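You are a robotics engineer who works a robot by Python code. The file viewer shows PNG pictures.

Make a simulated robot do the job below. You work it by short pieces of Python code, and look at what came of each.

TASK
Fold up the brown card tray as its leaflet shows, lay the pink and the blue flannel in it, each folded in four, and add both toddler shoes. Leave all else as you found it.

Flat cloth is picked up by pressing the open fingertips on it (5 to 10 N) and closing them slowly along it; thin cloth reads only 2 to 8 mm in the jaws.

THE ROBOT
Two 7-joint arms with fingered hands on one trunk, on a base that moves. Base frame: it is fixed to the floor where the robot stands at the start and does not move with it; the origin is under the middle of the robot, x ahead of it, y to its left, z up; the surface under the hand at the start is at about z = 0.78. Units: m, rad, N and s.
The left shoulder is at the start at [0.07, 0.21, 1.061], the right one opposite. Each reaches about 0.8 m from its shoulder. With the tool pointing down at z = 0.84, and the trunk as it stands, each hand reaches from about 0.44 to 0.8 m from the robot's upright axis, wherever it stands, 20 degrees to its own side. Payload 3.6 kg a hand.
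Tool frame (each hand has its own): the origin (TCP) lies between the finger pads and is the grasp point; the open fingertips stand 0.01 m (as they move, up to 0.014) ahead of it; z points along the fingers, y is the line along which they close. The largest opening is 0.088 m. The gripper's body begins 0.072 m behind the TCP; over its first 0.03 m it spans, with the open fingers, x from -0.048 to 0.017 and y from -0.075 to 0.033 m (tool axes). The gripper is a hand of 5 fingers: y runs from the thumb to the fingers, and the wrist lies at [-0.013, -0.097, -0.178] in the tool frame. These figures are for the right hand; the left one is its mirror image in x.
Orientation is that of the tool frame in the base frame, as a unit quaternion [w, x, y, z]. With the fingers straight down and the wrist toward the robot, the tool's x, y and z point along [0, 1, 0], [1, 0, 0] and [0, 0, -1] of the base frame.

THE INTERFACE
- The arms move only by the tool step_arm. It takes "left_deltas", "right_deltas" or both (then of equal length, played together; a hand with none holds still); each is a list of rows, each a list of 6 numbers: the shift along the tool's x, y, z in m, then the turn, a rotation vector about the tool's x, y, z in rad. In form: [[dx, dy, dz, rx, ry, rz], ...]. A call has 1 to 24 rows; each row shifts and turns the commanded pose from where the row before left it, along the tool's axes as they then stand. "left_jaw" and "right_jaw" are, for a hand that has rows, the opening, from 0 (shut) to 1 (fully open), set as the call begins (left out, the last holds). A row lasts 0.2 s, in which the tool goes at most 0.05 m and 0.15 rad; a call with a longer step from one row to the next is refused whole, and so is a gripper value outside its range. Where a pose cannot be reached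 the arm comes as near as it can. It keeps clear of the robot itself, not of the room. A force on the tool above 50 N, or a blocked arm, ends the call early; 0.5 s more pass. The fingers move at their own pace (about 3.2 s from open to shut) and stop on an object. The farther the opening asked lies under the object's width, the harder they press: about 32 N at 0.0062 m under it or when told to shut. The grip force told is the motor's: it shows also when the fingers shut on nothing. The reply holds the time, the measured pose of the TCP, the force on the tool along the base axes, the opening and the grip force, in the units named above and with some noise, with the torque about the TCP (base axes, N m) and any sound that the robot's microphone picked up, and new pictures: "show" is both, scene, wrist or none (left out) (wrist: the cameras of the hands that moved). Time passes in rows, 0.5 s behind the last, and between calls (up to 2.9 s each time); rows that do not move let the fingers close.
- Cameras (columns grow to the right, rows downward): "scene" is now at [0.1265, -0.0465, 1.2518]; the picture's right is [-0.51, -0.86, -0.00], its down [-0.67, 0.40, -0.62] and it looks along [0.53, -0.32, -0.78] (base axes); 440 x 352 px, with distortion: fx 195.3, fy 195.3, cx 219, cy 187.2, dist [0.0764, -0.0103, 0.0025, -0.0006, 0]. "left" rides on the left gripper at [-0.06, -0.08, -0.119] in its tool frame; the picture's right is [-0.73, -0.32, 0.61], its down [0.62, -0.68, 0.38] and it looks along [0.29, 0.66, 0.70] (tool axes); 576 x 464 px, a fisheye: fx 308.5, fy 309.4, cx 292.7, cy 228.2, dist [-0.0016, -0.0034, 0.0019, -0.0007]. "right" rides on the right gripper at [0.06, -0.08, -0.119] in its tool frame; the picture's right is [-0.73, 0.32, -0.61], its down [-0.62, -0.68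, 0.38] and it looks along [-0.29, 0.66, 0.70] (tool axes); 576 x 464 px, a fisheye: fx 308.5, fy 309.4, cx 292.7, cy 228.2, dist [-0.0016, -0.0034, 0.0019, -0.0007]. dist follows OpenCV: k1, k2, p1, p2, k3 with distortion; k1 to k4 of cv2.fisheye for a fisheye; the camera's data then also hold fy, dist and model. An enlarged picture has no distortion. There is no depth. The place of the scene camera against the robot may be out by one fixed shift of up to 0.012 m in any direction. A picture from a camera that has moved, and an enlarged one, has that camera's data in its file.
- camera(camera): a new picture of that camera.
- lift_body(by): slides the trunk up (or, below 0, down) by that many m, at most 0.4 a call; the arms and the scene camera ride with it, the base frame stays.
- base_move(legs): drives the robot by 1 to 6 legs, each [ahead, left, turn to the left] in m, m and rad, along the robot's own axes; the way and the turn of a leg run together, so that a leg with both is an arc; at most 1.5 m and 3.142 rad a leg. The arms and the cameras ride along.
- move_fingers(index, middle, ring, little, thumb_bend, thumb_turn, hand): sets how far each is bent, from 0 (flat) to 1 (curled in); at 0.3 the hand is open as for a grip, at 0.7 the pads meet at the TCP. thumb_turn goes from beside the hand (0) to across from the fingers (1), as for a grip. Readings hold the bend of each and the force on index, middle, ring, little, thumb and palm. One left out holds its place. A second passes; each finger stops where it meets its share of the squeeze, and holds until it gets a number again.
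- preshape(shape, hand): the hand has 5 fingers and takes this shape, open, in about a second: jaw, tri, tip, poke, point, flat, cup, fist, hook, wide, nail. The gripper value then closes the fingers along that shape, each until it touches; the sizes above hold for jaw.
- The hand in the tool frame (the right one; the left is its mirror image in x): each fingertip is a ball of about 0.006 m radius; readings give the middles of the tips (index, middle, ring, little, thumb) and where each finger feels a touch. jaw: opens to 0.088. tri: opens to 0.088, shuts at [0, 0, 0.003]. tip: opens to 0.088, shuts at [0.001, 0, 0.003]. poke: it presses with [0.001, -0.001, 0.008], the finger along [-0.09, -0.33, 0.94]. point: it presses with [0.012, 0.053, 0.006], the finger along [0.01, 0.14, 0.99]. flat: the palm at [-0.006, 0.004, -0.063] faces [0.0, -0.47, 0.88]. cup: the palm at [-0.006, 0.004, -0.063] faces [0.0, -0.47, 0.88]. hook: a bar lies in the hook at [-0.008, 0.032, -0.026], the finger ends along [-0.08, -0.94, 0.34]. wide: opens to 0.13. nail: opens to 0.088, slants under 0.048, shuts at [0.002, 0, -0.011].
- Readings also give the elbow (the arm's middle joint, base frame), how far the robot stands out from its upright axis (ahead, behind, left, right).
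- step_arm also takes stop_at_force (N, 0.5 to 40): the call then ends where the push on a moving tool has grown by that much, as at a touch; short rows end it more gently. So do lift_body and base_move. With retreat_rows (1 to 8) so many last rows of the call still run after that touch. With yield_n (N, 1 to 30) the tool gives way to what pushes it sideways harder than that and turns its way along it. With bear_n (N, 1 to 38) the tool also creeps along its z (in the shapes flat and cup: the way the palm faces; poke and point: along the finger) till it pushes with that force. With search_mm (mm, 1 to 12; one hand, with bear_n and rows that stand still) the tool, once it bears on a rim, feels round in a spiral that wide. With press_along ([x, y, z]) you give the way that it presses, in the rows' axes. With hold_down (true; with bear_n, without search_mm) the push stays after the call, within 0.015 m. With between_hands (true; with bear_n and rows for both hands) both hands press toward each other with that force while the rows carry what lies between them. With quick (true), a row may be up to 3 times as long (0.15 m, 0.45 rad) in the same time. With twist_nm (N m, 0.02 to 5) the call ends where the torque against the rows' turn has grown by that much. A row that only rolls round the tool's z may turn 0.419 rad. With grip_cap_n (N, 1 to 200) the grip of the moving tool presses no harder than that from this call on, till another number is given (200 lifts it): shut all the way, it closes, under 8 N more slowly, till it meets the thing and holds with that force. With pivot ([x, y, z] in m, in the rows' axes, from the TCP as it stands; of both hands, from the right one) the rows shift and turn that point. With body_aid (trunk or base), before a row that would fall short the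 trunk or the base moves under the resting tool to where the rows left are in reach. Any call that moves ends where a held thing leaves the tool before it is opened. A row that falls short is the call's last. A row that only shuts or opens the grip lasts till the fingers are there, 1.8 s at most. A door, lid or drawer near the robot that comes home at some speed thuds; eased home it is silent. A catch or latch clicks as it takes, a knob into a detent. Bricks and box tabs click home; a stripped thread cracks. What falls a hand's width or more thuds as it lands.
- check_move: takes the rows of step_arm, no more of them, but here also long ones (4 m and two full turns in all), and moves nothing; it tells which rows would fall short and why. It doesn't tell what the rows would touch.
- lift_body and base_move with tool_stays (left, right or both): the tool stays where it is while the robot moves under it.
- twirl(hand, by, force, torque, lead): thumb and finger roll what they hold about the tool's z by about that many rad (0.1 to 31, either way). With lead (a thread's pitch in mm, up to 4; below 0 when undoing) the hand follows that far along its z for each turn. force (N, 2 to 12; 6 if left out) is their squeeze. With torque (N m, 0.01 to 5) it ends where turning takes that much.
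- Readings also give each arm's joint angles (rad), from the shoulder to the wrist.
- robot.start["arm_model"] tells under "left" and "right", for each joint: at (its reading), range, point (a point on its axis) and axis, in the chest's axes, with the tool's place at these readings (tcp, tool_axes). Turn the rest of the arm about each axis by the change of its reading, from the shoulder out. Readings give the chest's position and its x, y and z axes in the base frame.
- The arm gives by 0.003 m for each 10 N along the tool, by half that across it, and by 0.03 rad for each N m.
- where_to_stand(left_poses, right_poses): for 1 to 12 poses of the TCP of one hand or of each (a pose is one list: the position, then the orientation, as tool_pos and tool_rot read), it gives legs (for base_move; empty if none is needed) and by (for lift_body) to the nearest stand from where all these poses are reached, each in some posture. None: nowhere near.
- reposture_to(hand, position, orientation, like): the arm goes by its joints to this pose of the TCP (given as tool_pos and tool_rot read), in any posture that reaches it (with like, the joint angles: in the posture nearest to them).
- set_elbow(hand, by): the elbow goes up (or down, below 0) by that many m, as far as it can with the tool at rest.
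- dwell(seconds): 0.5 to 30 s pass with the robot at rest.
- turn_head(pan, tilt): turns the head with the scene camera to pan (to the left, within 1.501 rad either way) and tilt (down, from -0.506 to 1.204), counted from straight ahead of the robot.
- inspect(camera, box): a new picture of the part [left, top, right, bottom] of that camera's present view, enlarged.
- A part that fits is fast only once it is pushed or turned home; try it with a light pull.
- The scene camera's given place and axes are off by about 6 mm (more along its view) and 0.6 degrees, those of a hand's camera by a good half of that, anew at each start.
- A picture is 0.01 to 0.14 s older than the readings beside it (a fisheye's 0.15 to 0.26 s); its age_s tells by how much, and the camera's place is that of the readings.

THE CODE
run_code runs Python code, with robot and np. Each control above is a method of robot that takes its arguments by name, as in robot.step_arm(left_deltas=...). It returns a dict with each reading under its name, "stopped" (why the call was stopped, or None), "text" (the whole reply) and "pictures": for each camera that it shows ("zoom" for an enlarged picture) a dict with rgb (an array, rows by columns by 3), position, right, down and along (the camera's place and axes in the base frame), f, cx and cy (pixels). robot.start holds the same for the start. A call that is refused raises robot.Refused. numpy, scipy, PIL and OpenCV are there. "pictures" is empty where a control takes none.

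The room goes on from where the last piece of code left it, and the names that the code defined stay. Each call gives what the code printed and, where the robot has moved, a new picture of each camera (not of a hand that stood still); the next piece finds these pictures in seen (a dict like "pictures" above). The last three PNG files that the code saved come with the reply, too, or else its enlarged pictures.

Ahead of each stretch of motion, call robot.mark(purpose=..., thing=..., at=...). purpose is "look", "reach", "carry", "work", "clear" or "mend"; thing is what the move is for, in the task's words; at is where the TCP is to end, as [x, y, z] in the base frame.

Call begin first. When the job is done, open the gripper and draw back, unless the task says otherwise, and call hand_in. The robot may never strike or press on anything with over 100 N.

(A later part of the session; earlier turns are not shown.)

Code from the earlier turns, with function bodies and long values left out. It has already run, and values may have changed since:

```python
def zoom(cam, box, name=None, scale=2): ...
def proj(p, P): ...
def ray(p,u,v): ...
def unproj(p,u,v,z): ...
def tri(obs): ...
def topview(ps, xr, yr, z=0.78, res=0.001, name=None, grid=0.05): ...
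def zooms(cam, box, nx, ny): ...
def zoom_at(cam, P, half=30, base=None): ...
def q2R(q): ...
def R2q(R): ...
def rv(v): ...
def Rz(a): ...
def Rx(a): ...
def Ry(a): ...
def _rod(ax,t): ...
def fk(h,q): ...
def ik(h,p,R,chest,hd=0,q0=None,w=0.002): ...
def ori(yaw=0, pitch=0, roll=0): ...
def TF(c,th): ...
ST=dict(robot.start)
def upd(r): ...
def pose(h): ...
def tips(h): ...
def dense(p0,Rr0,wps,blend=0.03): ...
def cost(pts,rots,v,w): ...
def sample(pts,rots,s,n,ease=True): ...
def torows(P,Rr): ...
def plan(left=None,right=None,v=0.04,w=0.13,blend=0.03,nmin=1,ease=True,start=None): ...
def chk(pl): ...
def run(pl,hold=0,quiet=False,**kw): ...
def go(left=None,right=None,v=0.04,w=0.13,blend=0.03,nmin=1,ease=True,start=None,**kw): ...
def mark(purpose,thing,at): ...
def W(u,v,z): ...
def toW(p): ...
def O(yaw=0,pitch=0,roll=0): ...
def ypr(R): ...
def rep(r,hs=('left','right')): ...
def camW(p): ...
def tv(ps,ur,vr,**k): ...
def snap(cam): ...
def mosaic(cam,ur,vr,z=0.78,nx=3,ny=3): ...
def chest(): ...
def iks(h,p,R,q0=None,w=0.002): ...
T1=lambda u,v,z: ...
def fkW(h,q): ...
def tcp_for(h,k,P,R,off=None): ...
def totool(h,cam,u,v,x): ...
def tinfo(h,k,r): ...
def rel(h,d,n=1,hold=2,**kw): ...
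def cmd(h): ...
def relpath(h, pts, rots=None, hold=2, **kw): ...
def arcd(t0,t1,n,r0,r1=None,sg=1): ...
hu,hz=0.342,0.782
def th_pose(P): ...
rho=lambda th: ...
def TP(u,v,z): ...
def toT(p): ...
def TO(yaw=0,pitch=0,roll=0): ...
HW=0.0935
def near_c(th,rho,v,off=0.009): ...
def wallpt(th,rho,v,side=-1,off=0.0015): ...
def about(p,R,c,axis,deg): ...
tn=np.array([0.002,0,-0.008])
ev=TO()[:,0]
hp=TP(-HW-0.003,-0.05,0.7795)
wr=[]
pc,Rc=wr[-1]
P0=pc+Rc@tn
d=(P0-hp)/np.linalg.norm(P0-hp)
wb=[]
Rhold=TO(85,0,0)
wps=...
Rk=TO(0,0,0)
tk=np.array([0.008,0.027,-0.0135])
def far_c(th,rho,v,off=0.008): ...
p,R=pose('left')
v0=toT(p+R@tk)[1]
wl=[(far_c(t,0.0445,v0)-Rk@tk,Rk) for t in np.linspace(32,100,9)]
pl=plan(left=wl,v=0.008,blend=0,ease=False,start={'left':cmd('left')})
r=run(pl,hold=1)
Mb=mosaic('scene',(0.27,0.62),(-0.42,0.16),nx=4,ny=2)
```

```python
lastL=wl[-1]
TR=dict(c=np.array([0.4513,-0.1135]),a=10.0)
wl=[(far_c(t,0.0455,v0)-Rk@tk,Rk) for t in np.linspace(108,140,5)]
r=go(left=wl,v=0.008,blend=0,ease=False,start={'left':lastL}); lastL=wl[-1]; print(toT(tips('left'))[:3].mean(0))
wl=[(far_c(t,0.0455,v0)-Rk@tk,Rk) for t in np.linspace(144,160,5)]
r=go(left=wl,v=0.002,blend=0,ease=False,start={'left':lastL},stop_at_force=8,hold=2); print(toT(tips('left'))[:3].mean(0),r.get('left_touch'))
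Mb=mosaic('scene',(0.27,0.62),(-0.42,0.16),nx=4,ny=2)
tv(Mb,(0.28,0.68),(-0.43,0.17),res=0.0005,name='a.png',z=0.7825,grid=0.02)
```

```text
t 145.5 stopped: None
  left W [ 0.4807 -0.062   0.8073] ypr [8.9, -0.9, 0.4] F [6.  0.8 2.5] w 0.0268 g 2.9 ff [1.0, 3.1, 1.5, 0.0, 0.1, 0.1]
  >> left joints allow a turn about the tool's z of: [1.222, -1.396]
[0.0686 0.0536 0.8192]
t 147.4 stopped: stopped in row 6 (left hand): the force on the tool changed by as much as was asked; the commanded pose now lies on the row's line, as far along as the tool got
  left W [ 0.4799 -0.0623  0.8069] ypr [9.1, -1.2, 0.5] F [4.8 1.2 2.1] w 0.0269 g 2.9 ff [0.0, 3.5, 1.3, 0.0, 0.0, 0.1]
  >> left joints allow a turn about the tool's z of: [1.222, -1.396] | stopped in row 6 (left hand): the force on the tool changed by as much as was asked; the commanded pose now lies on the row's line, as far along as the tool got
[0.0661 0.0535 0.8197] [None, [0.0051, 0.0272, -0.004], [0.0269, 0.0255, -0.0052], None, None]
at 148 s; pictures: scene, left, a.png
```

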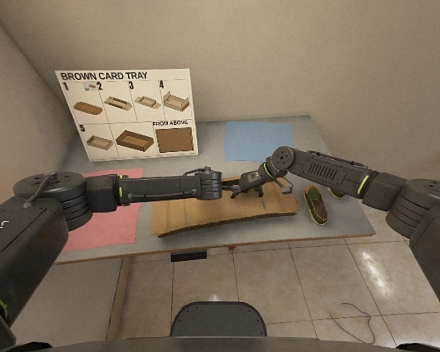

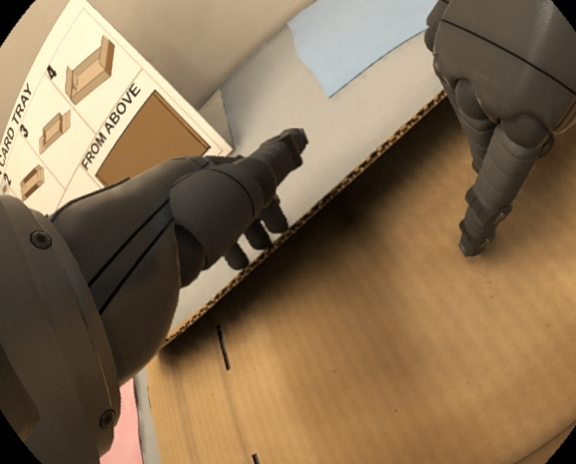

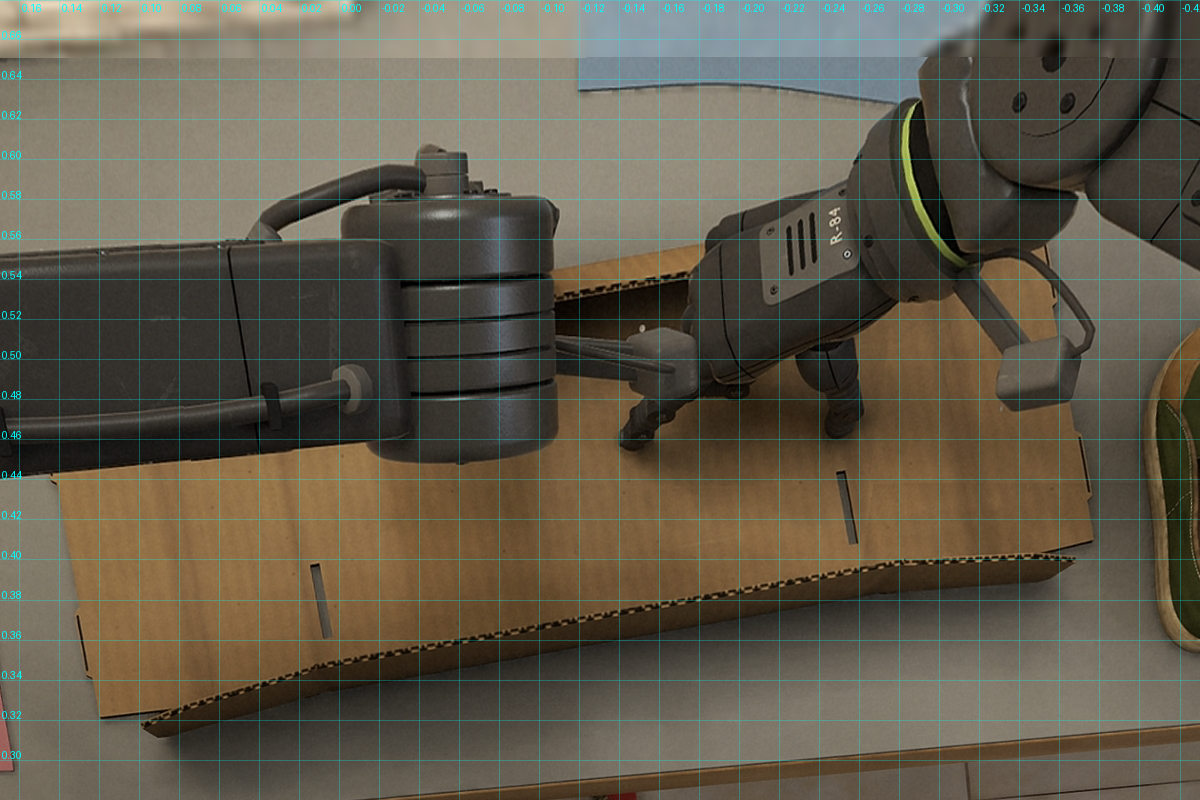

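```python
wl=[(far_c(t,0.0455,v0)-Rk@tk,Rk) for t in np.linspace(128,62,7)]+[(TP(0.128,0.06,0.85)-Rk@tk,Rk)]
mark('clear','far long wall of the tray',wl[-1][0])
r=go(left=wl,v=0.018,blend=0.004,ease=False); print(toT(tips('left')))
Mb=mosaic('scene',(0.27,0.62),(-0.42,0.16),nx=4,ny=2)
tv(Mb,(0.28,0.68),(-0.43,0.17),res=0.0005,name='a.png',z=0.7825,grid=0.02)
zoom('right',[0,0,576,464],'b.png');
```

```text
t 150.6 stopped: None
  left W [ 0.5401 -0.0442  0.8323] ypr [9.0, 0.7, -0.1] F [-0.2  0.  -0.1] w 0.0271 g 0.1 ff [0.0, 0.1, 0.0, 0.1, 0.0, 0.0]
  >> left joints allow a turn about the tool's z of: [1.047, -1.222]
[[0.1281 0.0455 0.846 ]
 [0.1309 0.0615 0.8408]
 [0.1277 0.0753 0.8446]
 [0.1517 0.0924 0.8504]
 [0.1398 0.0111 0.8663]]
at 152 s; pictures: scene, left, a.png, b.png
```

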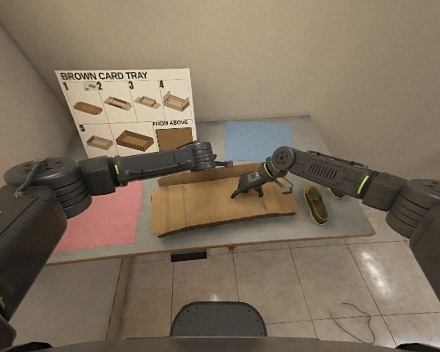

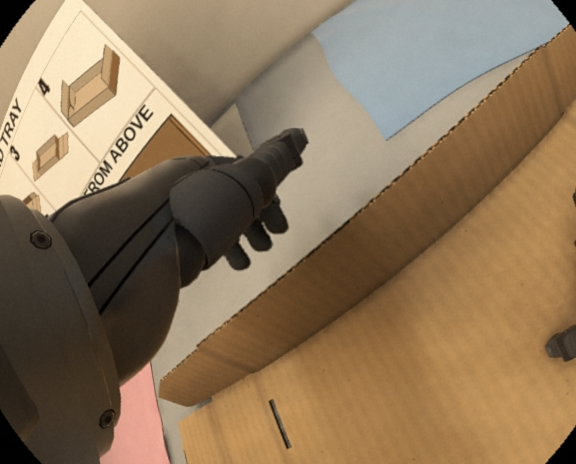

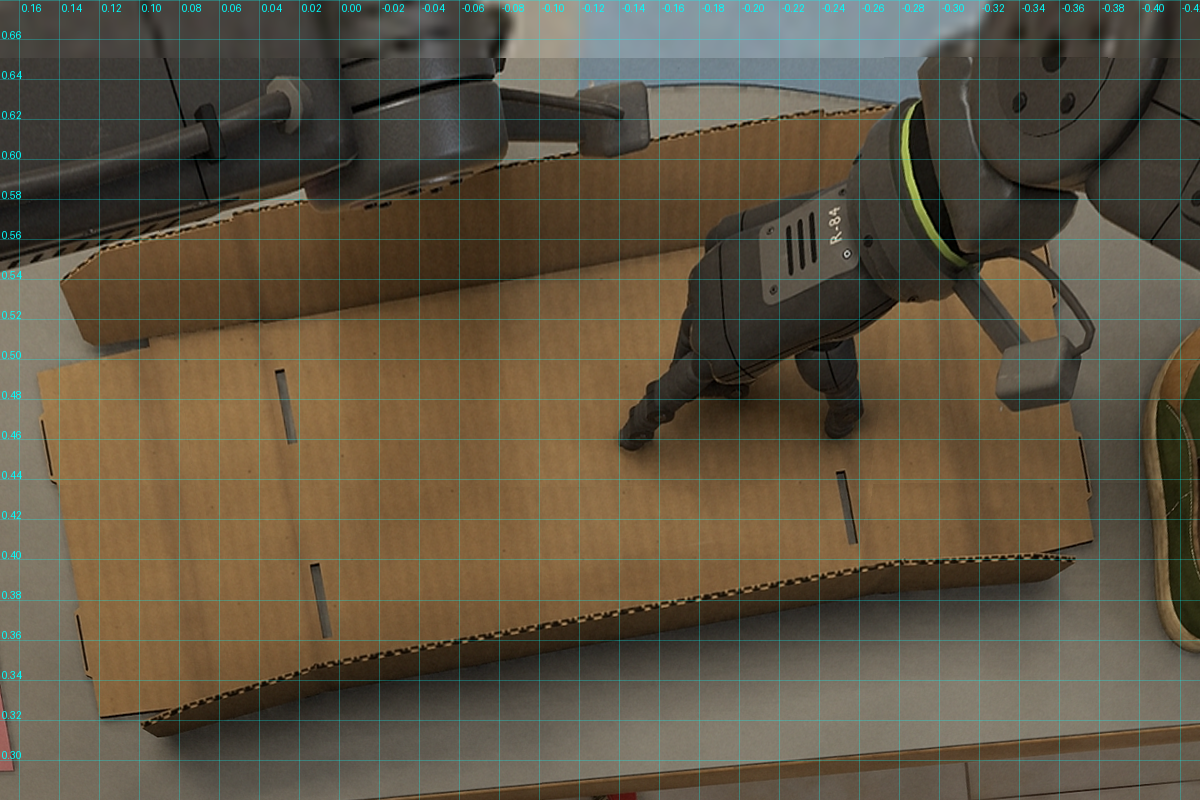

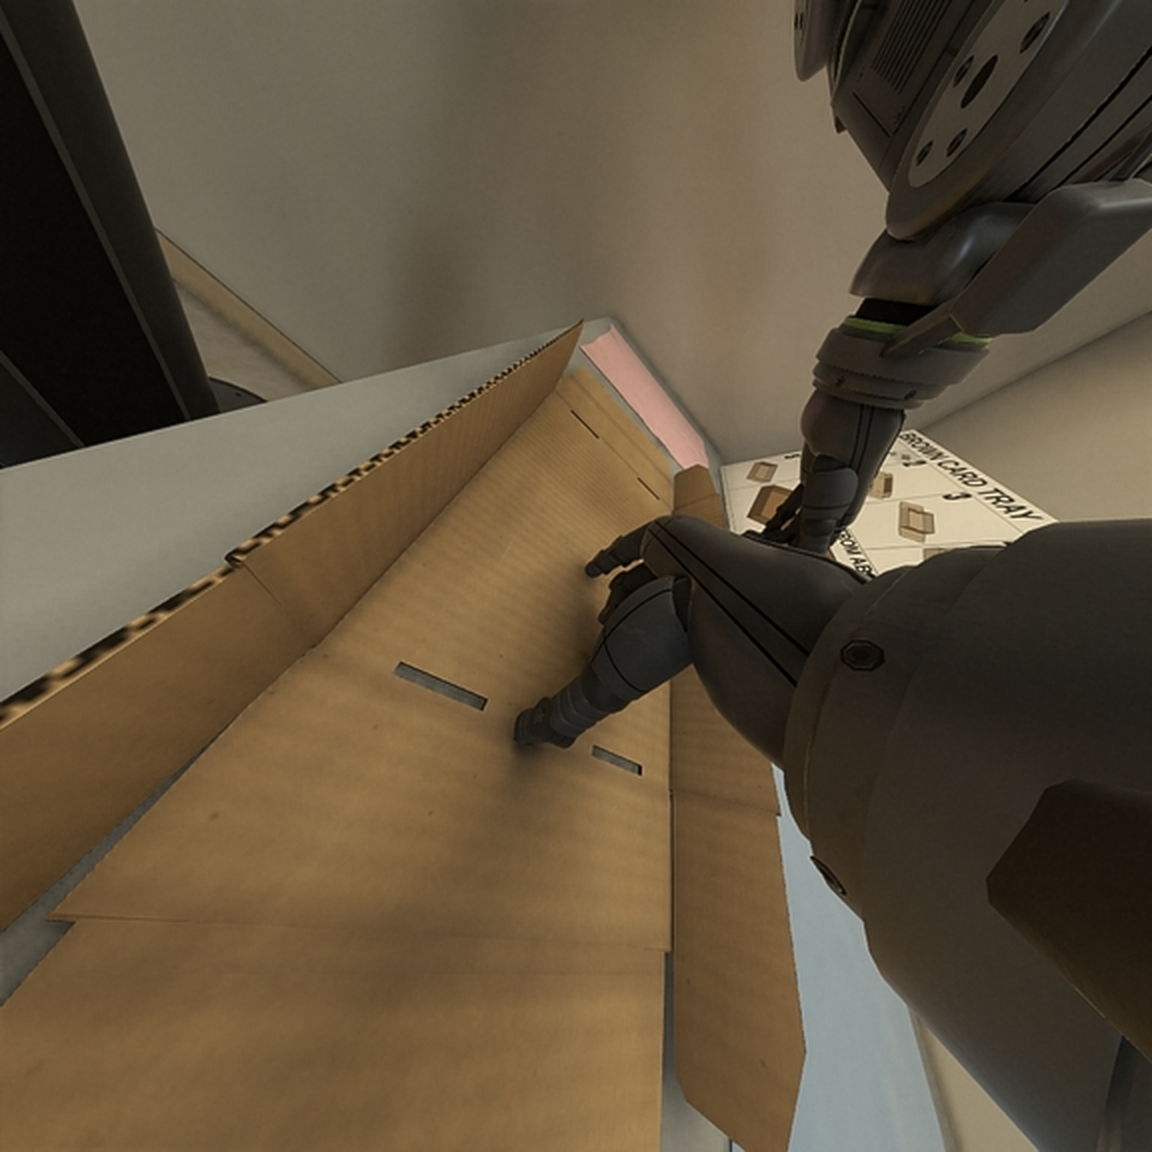

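```python
HL=0.1375
def ear_c(s,e,th,phi,rho=0.056,h=0.030,off=0.010):
    t=np.radians(th); f=np.radians(phi)
    w=np.array([s*np.cos(t),0,np.sin(t)]); n=np.array([-s*np.sin(t),0,np.cos(t)]); y=np.array([0,e,0.])
    d=y*np.cos(f)+n*np.sin(f); m=-n*np.cos(f)+y*np.sin(f)
    P=np.array([s*HW,e*HL,hz])+h*w+rho*d+off*m
    return TP(*P)
tj=np.array([0,-0.0505,0.001]); Re=TO(-50,-26,0)
tp=lambda P,R=None:(P-(Re if R is None else R)@tj, Re if R is None else R)
r=upd(robot.preshape(shape='jaw',hand='left')) if False else None
p,R=pose('left')
a0=ear_c(1,1,77,-12)
wl=[(TP(0.125,0.10,0.875),TO(-20,-8,0)),tp(a0+[0,0,0.045]),tp(a0)]
pl=plan(left=wl,blend=0.012); chk(pl)
ws=[tp(ear_c(1,1,77,f)) for f in np.linspace(0,155,14)]
pl2=plan(left=ws,v=0.016,blend=0,ease=False,start={'left':wl[-1]}); chk({'left':pl['left']+pl2['left']})
print(np.round([toT(ear_c(1,1,77,f)) for f in (-12,45,90,155)],3))
```

```text
10 rows; every row is in reach
left fingertips at the last pose, as now bent (base frame): [[0.576, -0.096, 0.854], [0.592, -0.091, 0.851], [0.6, -0.078, 0.853], [0.625, -0.083, 0.868], [0.55, -0.118, 0.879]]
21 rows; every row is in reach
left fingertips at the last pose, as now bent (base frame): [[0.516, -0.191, 0.867], [0.532, -0.186, 0.863], [0.54, -0.173, 0.865], [0.565, -0.178, 0.88], [0.49, -0.213, 0.891]]
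[[0.121 0.19  0.806]
 [0.069 0.184 0.819]
 [0.046 0.148 0.824]
 [0.068 0.091 0.819]]
at 155 s; pictures: scene
```

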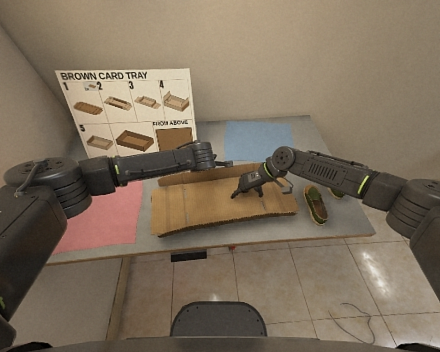

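```python
mark('reach','far left ear of the tray',wl[-1][0])
r=go(left=[wl[0]],quiet=True)
r=upd(robot.preshape(shape='jaw',hand='left'))
pl=plan(left=wl[1:],blend=0.012)
r=run(pl); print(toT(tips('left')))
mark('work','far left ear of the tray',ws[-1][0])
r=run(pl2,hold=2); print(toT(tips('left'))[4],r.get('left_touch'))
Mb=mosaic('scene',(0.27,0.62),(-0.42,0.16),nx=4,ny=2)
tv(Mb,(0.28,0.68),(-0.43,0.17),res=0.0005,name='a.png',z=0.7825,grid=0.02)
zoom('right',[200,0,520,260],'b.png');
```

```text
t 159.1 stopped: None
  left W [0.5721 0.0663 0.8294] ypr [-40.0, -26.0, -0.1] F [ 0.8 -0.3  1.8] w 0.0814 g 0.0 ff [0.0, 0.0, 0.0, 0.1, 0.0, 0.0]
  >> left joints allow a turn about the tool's z of: [1.745, -1.745]
[[0.1755 0.1184 0.8491]
 [0.1868 0.1261 0.8489]
 [0.1973 0.1372 0.851 ]
 [0.2013 0.1515 0.8645]
 [0.1215 0.1904 0.8064]]
t 161.9 stopped: None
  left W [ 0.537  -0.0408  0.842 ] ypr [-40.0, -25.9, -0.2] F [0.4 0.4 1.2] w 0.0788 g 0.0 ff [0.0, 0.0, 0.0, 0.1, 0.3, 0.1]
  >> left joints allow a turn about the tool's z of: [5.236, -1.571]
[0.0689 0.0889 0.821 ] [None, None, None, None, [0.0002, -0.0423, 0.0047]]
at 164 s; pictures: scene, left, a.png, b.png
```

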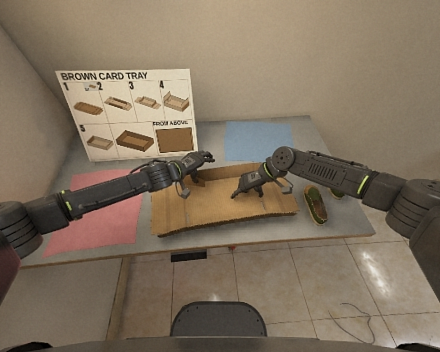

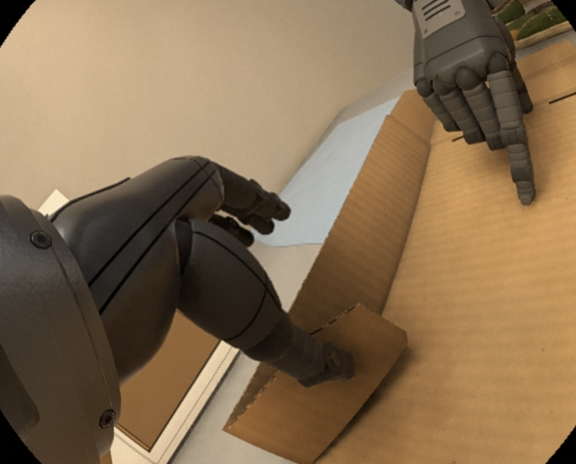

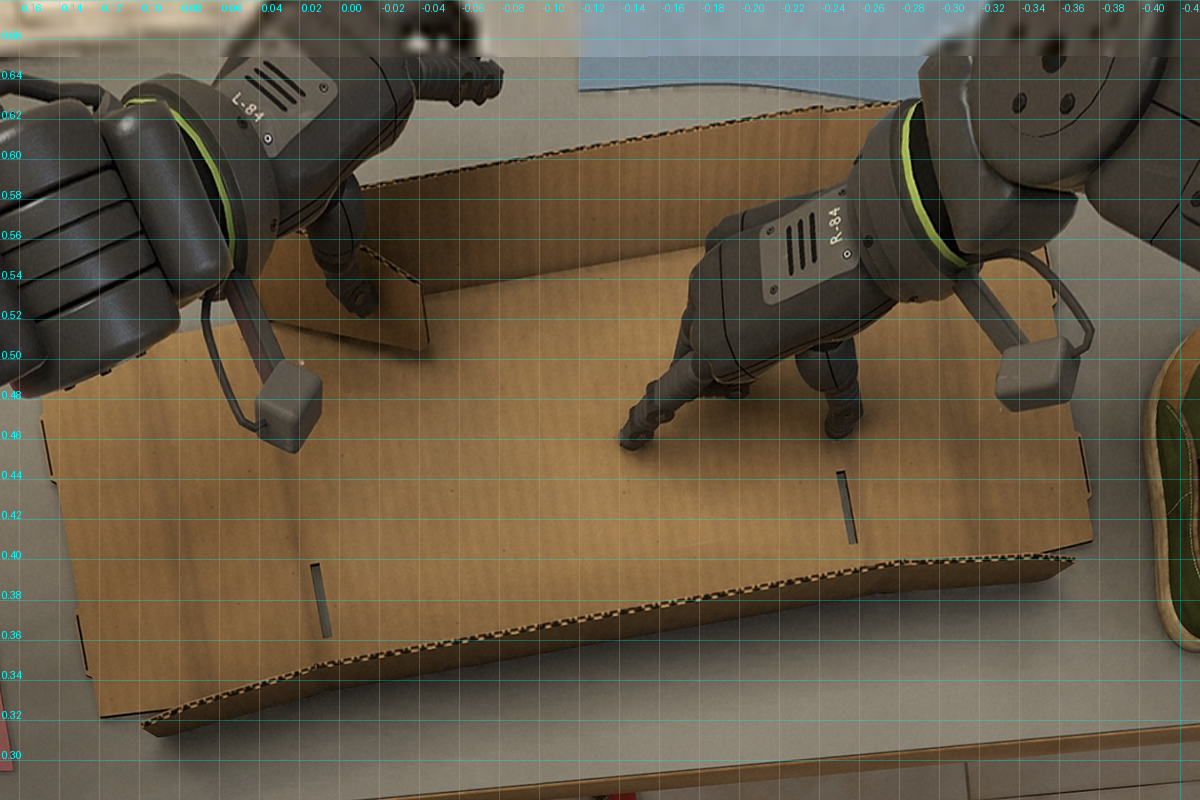

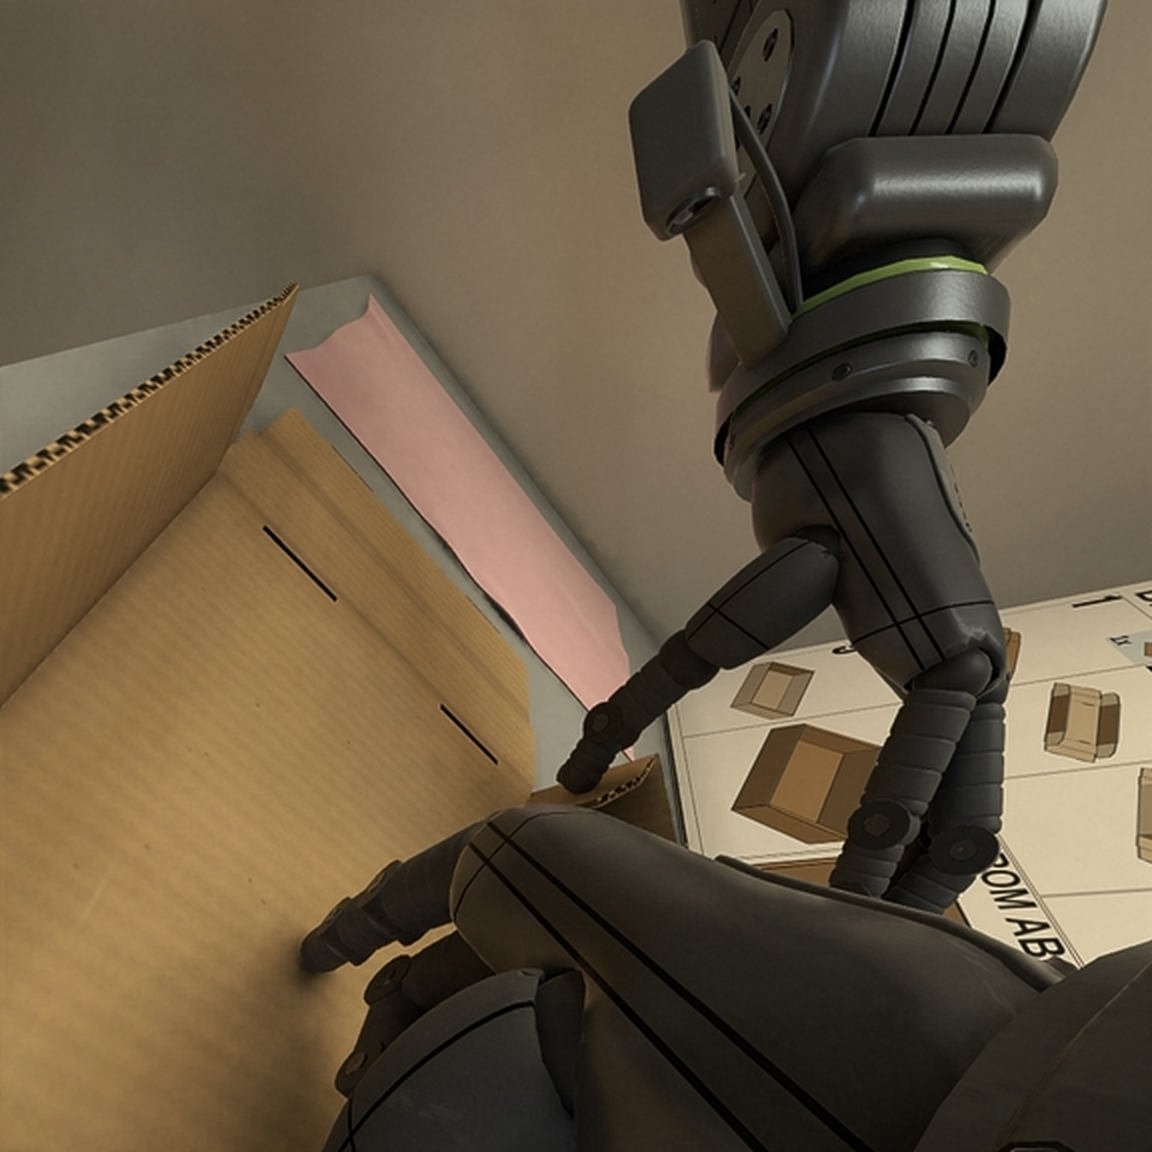

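```python
wb=[tp(ear_c(1,1,77,f)) for f in np.linspace(145,60,8)]
r=go(left=wb,v=0.022,blend=0,ease=False,start={'left':ws[-1]},hold=1); print(toT(tips('left'))[4],r.get('left_touch'))
Mb=mosaic('scene',(0.27,0.62),(-0.42,0.16),nx=4,ny=2)
tv(Mb,(0.28,0.68),(-0.43,0.17),res=0.0005,name='a.png',z=0.7825,grid=0.02)
zoom('right',[200,0,520,260],'b.png');
```

```text
t 167.8 stopped: None
  left W [0.5124 0.0393 0.8441] ypr [-39.9, -26.1, -0.2] F [ 0.8 -0.5  1.1] w 0.0827 g 0.1 ff [0.0, 0.0, 0.0, 0.0, 0.0, 0.1]
  >> left joints allow a turn about the tool's z of: [5.061, -1.571]
[0.0581 0.1736 0.8212] None
at 170 s; pictures: scene, left, a.png, b.png
```

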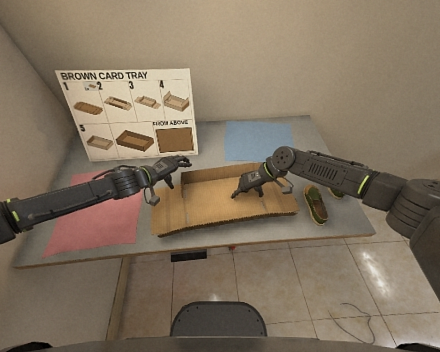

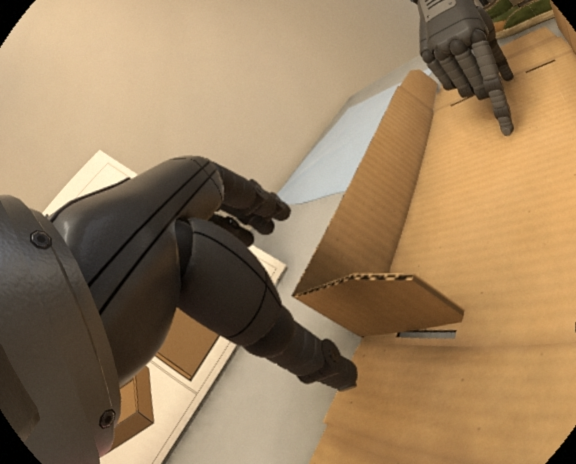

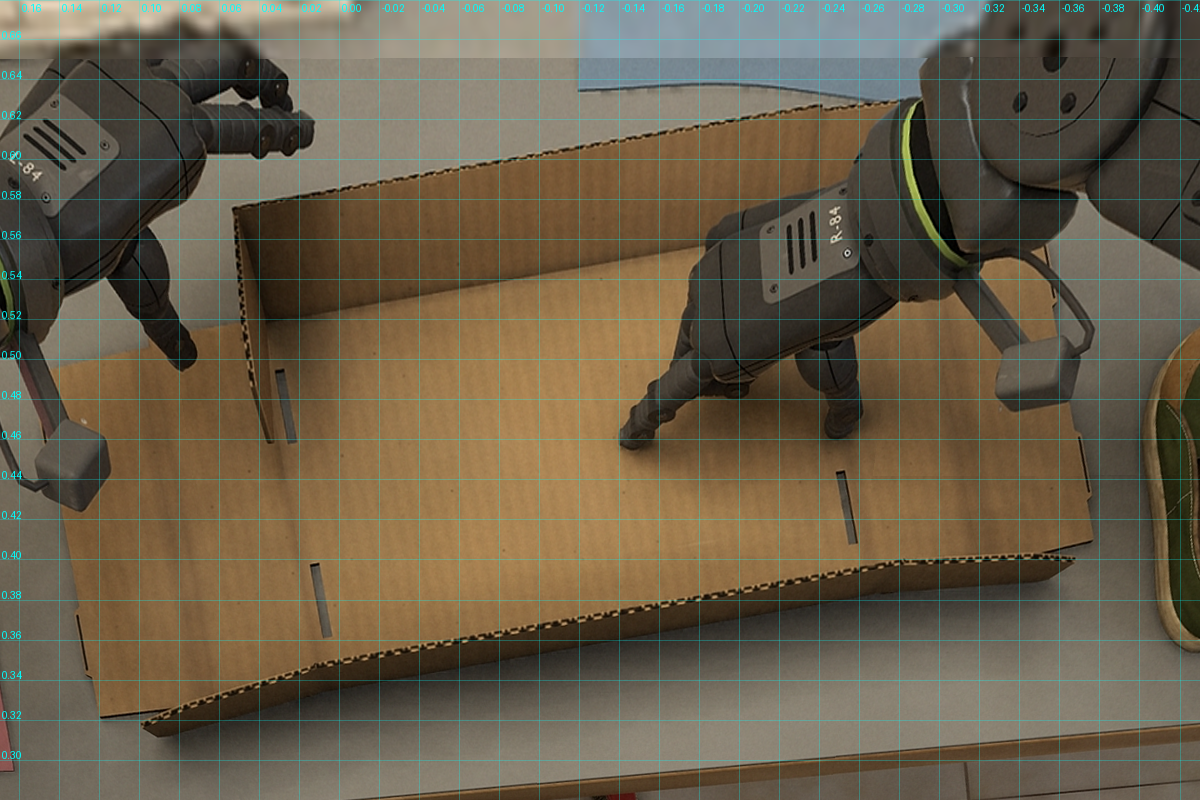

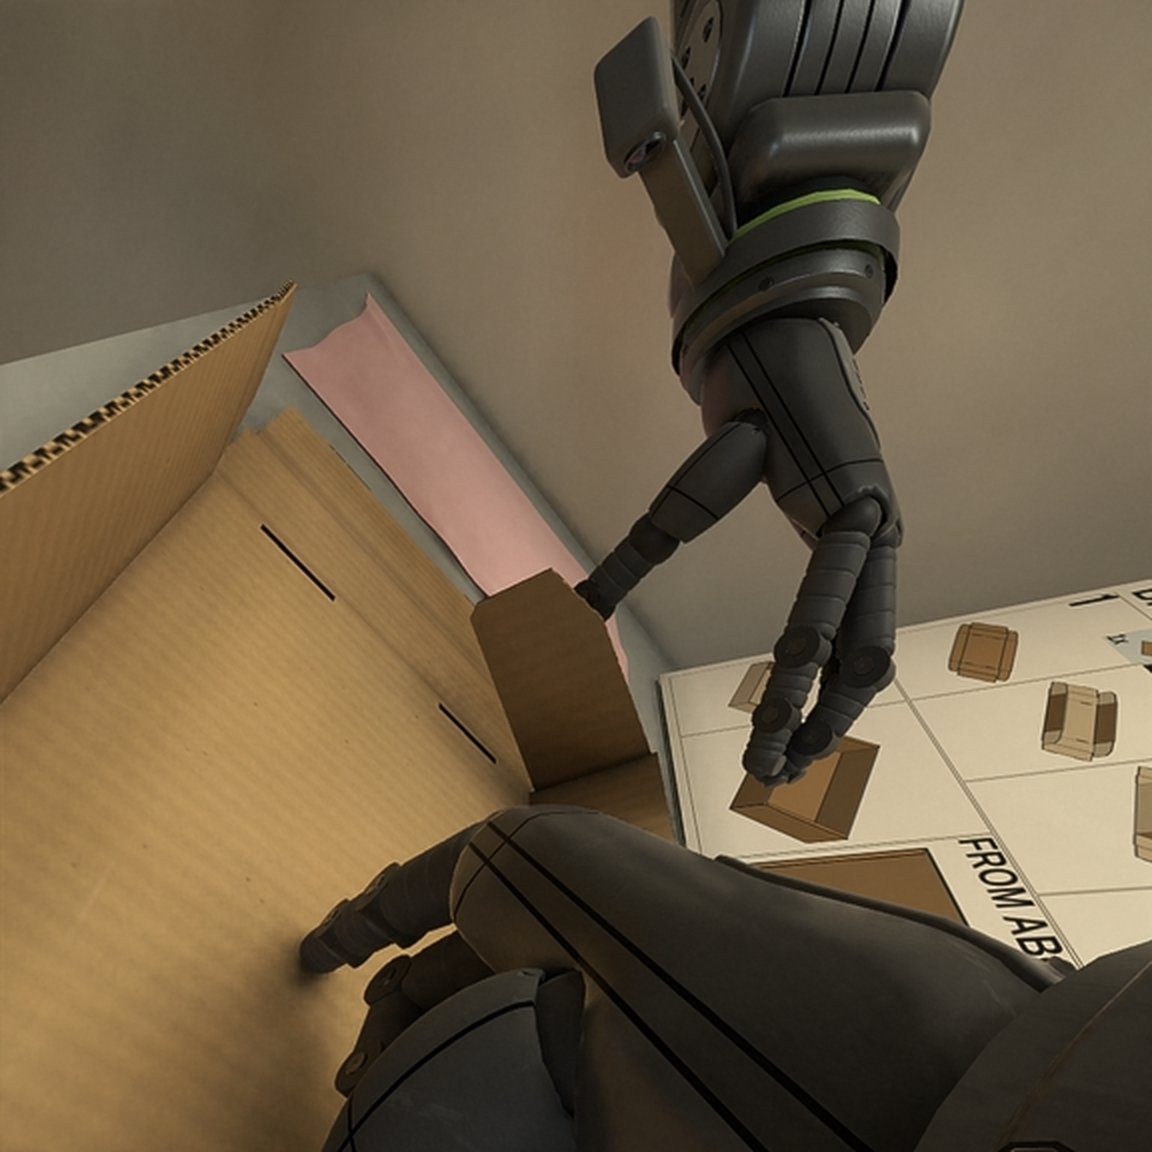

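```python
a0=ear_c(-1,1,82,-22)
wl=[tp(TP(0.0,0.195,0.845)),tp(TP(-0.09,0.195,0.856)),tp(a0+[0,0,0.04]),tp(a0)]
pl=plan(left=wl,blend=0.012)
ws=[tp(ear_c(-1,1,82,f)) for f in np.linspace(-10,158,15)]
pl2=plan(left=ws,v=0.018,blend=0,ease=False,start={'left':wl[-1]})
wb=[tp(ear_c(-1,1,82,f)) for f in np.linspace(145,60,8)]
pl3=plan(left=wb,v=0.022,blend=0,ease=False,start={'left':ws[-1]})
chk({'left':pl['left']+pl2['left']+pl3['left']})
```

```text
22 rows; every row is in reach
left fingertips at the last pose, as now bent (base frame): [[0.417, -0.119, 0.861], [0.429, -0.112, 0.86], [0.44, -0.102, 0.863], [0.445, -0.088, 0.876], [0.369, -0.044, 0.818]]
at 172 s; pictures: scene
```

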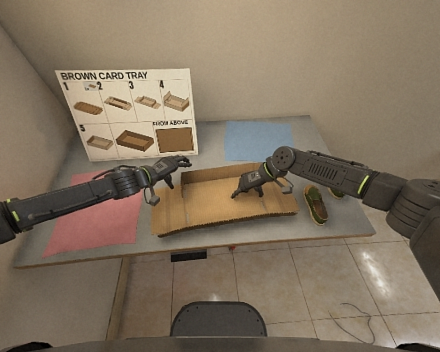

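```python
mark('reach','near left ear of the tray',wl[-1][0])
r=run(pl); print(toT(tips('left'))[4])
mark('work','near left ear of the tray',ws[-1][0])
r=run({'left':pl2['left']+[[0.]*6]*4+pl3['left']}); print(toT(tips('left'))[4],r.get('left_touch'),r['right_ft_force'],r['right_bend'])
Mb=mosaic('scene',(0.27,0.62),(-0.42,0.2),nx=4,ny=2)
tv(Mb,(0.25,0.68),(-0.43,0.22),res=0.0005,name='a.png',z=0.7825,grid=0.02)
zoom('right',[200,0,520,260],'b.png');
```

```text
t 173.9 stopped: None
  left W [0.328  0.0187 0.8307] ypr [-40.0, -26.0, -0.1] F [ 0.7 -0.   1.8] w 0.0828 g 0.0 ff [0.0, 0.1, 0.0, 0.0, 0.0, 0.0]
  >> left joints allow a turn about the tool's z of: [4.363, -1.745]
[-0.1271  0.1854  0.8079]
t 178.3 stopped: None
  left W [0.4024 0.0198 0.8412] ypr [-40.0, -26.0, -0.1] F [ 1.2 -0.9  1.4] w 0.0829 g 0.0 ff [0.0, 0.0, 0.1, 0.0, 0.0, 0.0]
  >> left joints allow a turn about the tool's z of: [4.887, -1.571]
[-0.0536  0.1736  0.8184] None [-1.4, -3.6, 27.2] [0.31, 0.93, 0.95, 0.96, 0.38, 0.97]
at 181 s; pictures: scene, left, a.png, b.png
```

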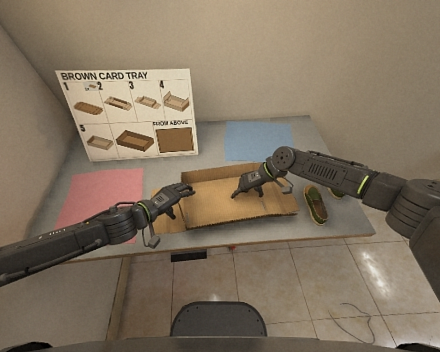

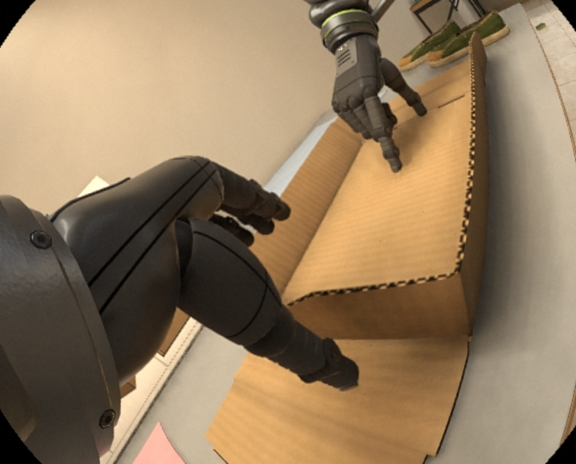

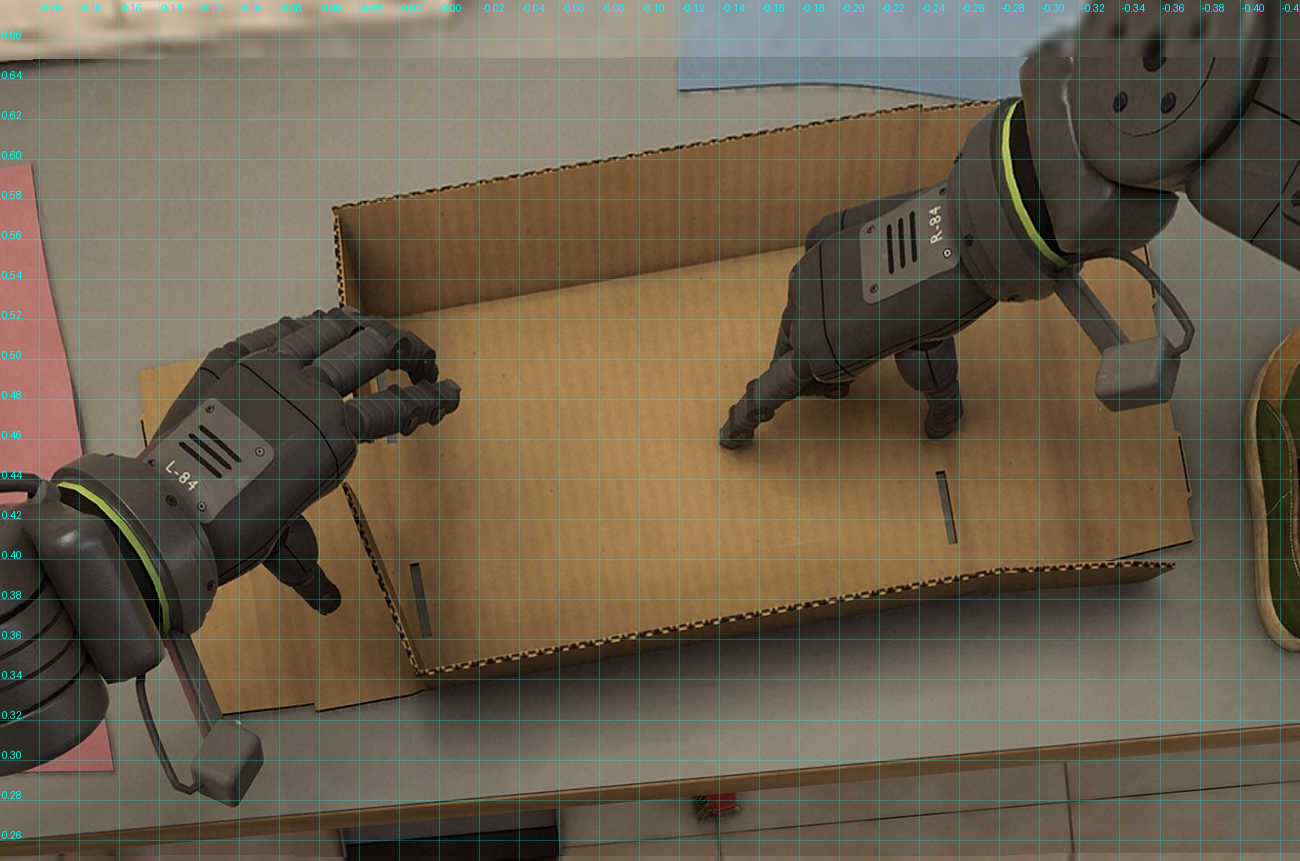

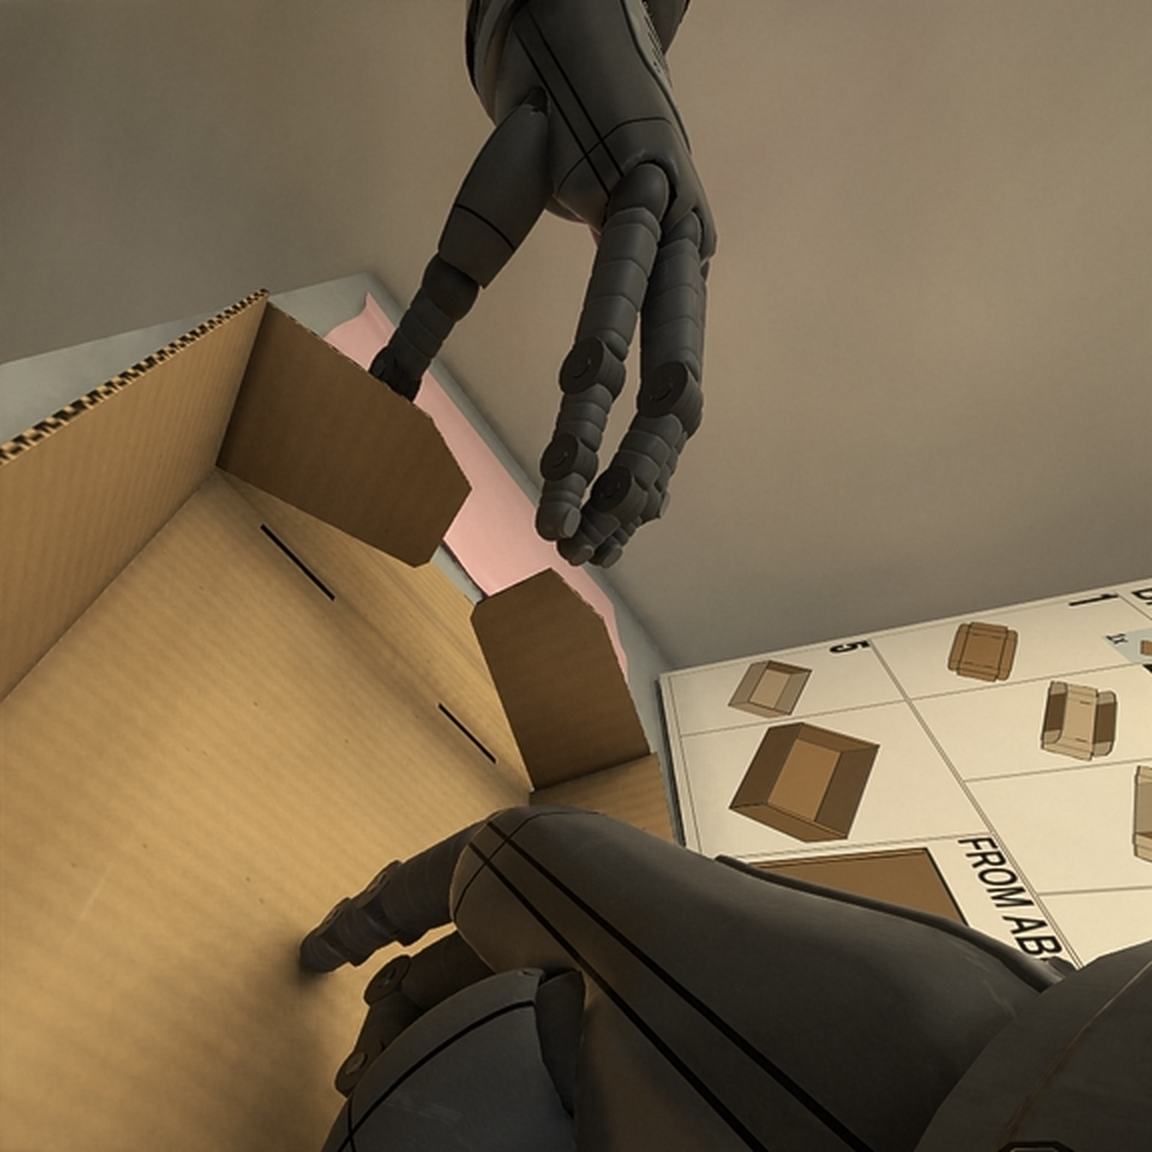

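```python
pr,Rr=pose('right'); pl_,Rl=pose('left')
RhL=TO(-90,0,0); ReR=TO(65,-26,0)
wl=[(pl_+[0,0,0.035],Rl),(TP(-0.03,0.06,0.875),TO(-75,-8,0)),(TP(-0.055,0.015,0.85),RhL)]
wr=[(pr+[0,0,0.05],Rr),(TP(0.0,-0.15,0.885),TO(72,-15,0)),(TP(0.01,-0.19,0.885),ReR)]
pl=plan(left=wl,right=wr,blend=0.015,start={'right':cmd('right')}); chk(pl)
mark('reach','near long wall of the tray',wl[-1][0])
r=run(pl,right_jaw=1.0)
r=upd(robot.preshape(shape='tip',hand='left')); print(r['left_fingertips'])
r=upd(robot.preshape(shape='jaw',hand='right')); print(r['right_fingertips'])
Mb=mosaic('scene',(0.27,0.62),(-0.42,0.2),nx=4,ny=2)
tv(Mb,(0.25,0.68),(-0.43,0.22),res=0.0005,name='a.png',z=0.7825,grid=0.02)
```

```text
9 rows; every row is in reach
left fingertips at the last pose, as now bent (base frame): [[0.347, -0.251, 0.847], [0.361, -0.253, 0.846], [0.376, -0.254, 0.849], [0.388, -0.253, 0.865], [0.359, -0.152, 0.849]]
right fingertips at the last pose, as now bent (base frame): [[0.428, -0.37, 0.907], [0.403, -0.43, 0.921], [0.411, -0.441, 0.926], [0.417, -0.449, 0.931], [0.383, -0.45, 0.865]]
t 185.7 stopped: None
  left W [ 0.3946 -0.1089  0.8491] ypr [-80.0, 0.1, -0.0] F [-0.1  0.4  0.2] w 0.0829 g 0.1 ff [0.1, 0.0, 0.1, 0.1, 0.0, 0.1]
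  right W [ 0.4937 -0.298   0.8863] ypr [74.7, -25.2, -0.4] F [-1.7 -0.   0.1] w 0.0814 g 0.0 ff [0.0, 0.0, 0.0, 0.0, 0.0, 0.0]
  >> left joints allow a turn about the tool's z of: [0.0, 0.0] | right joints allow a turn about the tool's z of: [0.524, -0.873]
[[-0.0002, 0.0496, 0.0019], [0.0069, -0.0029, -0.038], [0.0206, -0.0075, -0.0447], [0.0308, -0.0065, -0.047], [-0.0002, -0.0498, 0.0011]]
[[0.0043, 0.0485, 0.0019], [-0.0092, 0.0461, 0.0031], [-0.0242, 0.0452, 0.0014], [-0.0364, 0.0401, -0.012], [0.0005, -0.0496, 0.0006]]
at 188 s; pictures: scene, right, left, a.png
```

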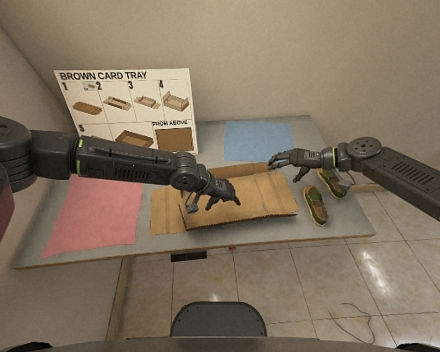

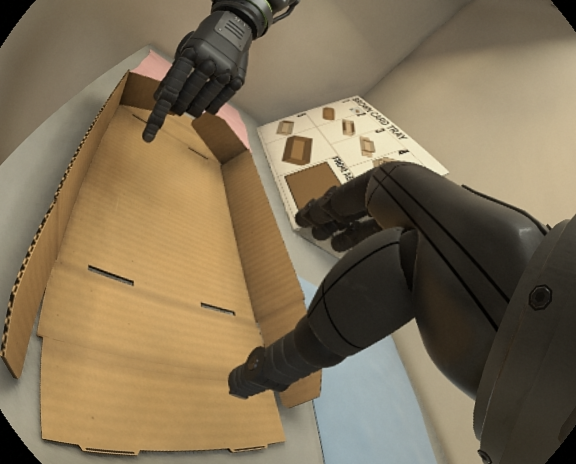

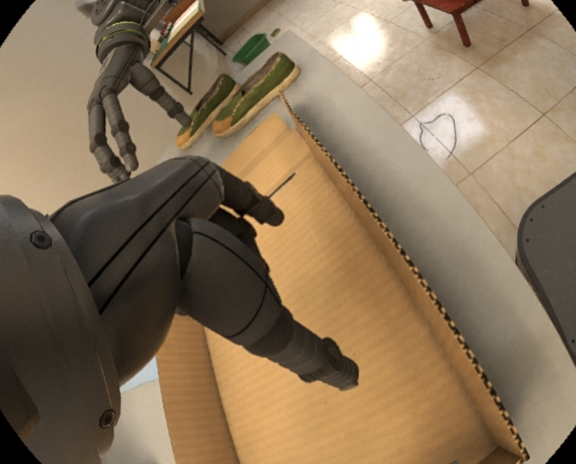

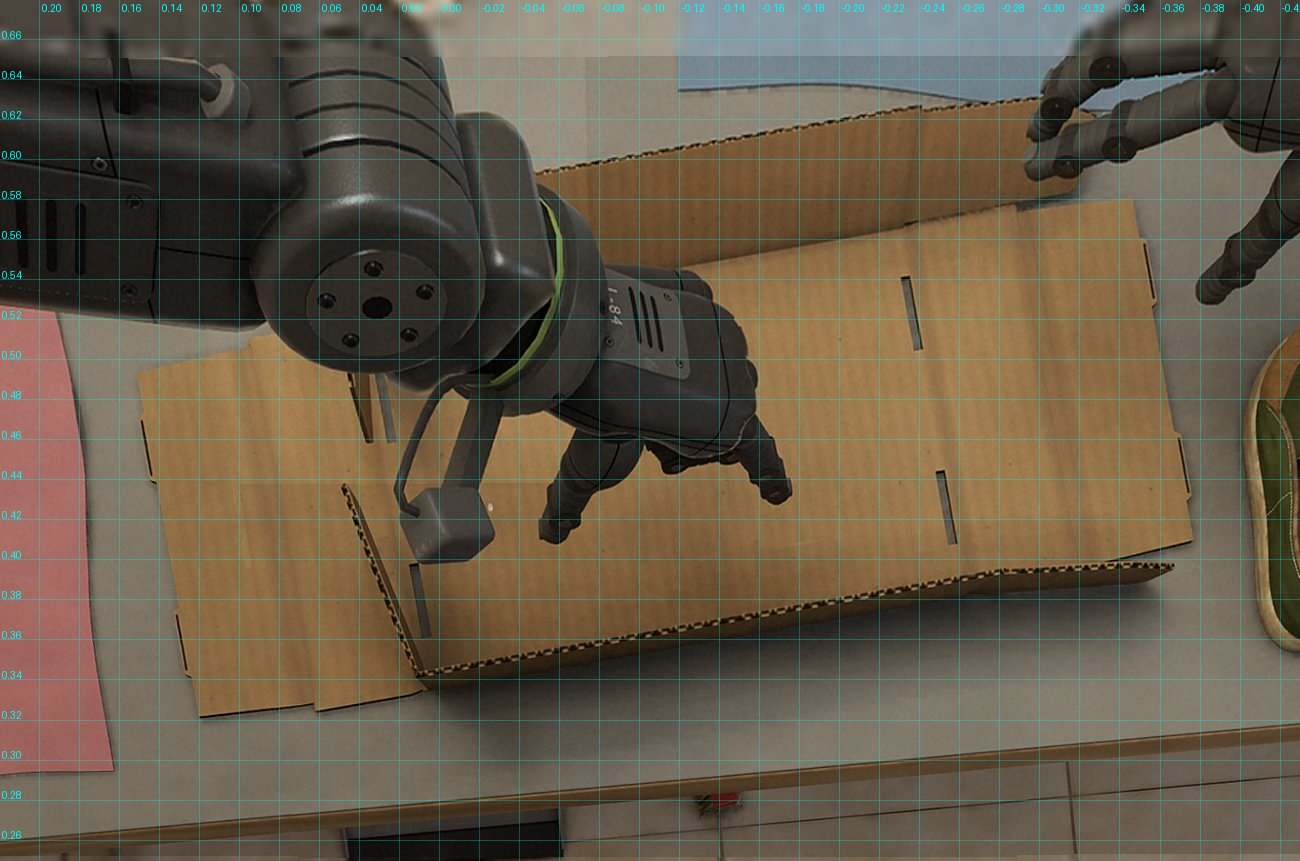

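```python
print(ST['left_joint angles'],ST['right_joint angles'])
TR1=dict(TR); a1=TP(-0.078,0.01,0.797); R1=TO(-90,0,0)
TR=dict(c=np.array([0.3636,-0.1175]),a=5.2); a2=TP(-0.0885,0.006,0.797); R2=TO(-90,0,0)
pl=plan(left=[(a1+[0,0,0.01],R1),(a1,R1)],blend=0.005)
pl2=plan(left=[(a2,R2)],v=0.012,start={'left':(a1,R1)})
a3=TP(0.0,0.068,0.795); R3=TO(-86,-0.5,0)
pl3=plan(left=[(TP(-0.05,0.03,0.805),R3),(a3+[0,0,0.006],R3),(a3,R3)],start={'left':(a2,R2)},blend=0.006)
chk({'left':pl['left']+pl2['left']+pl3['left']})
```

```text
[1.429, 0.508, -1.991, 1.803, 1.337, -0.485, -0.037] [0.829, 0.955, -1.115, 1.408, 2.325, -0.866, -1.477]
15 rows; every row is in reach
left fingertips at the last pose, as now bent (base frame): [[0.33, -0.184, 0.794], [0.342, -0.133, 0.834], [0.356, -0.131, 0.842], [0.366, -0.131, 0.846], [0.339, -0.086, 0.794]]
at 190 s; pictures: scene
```

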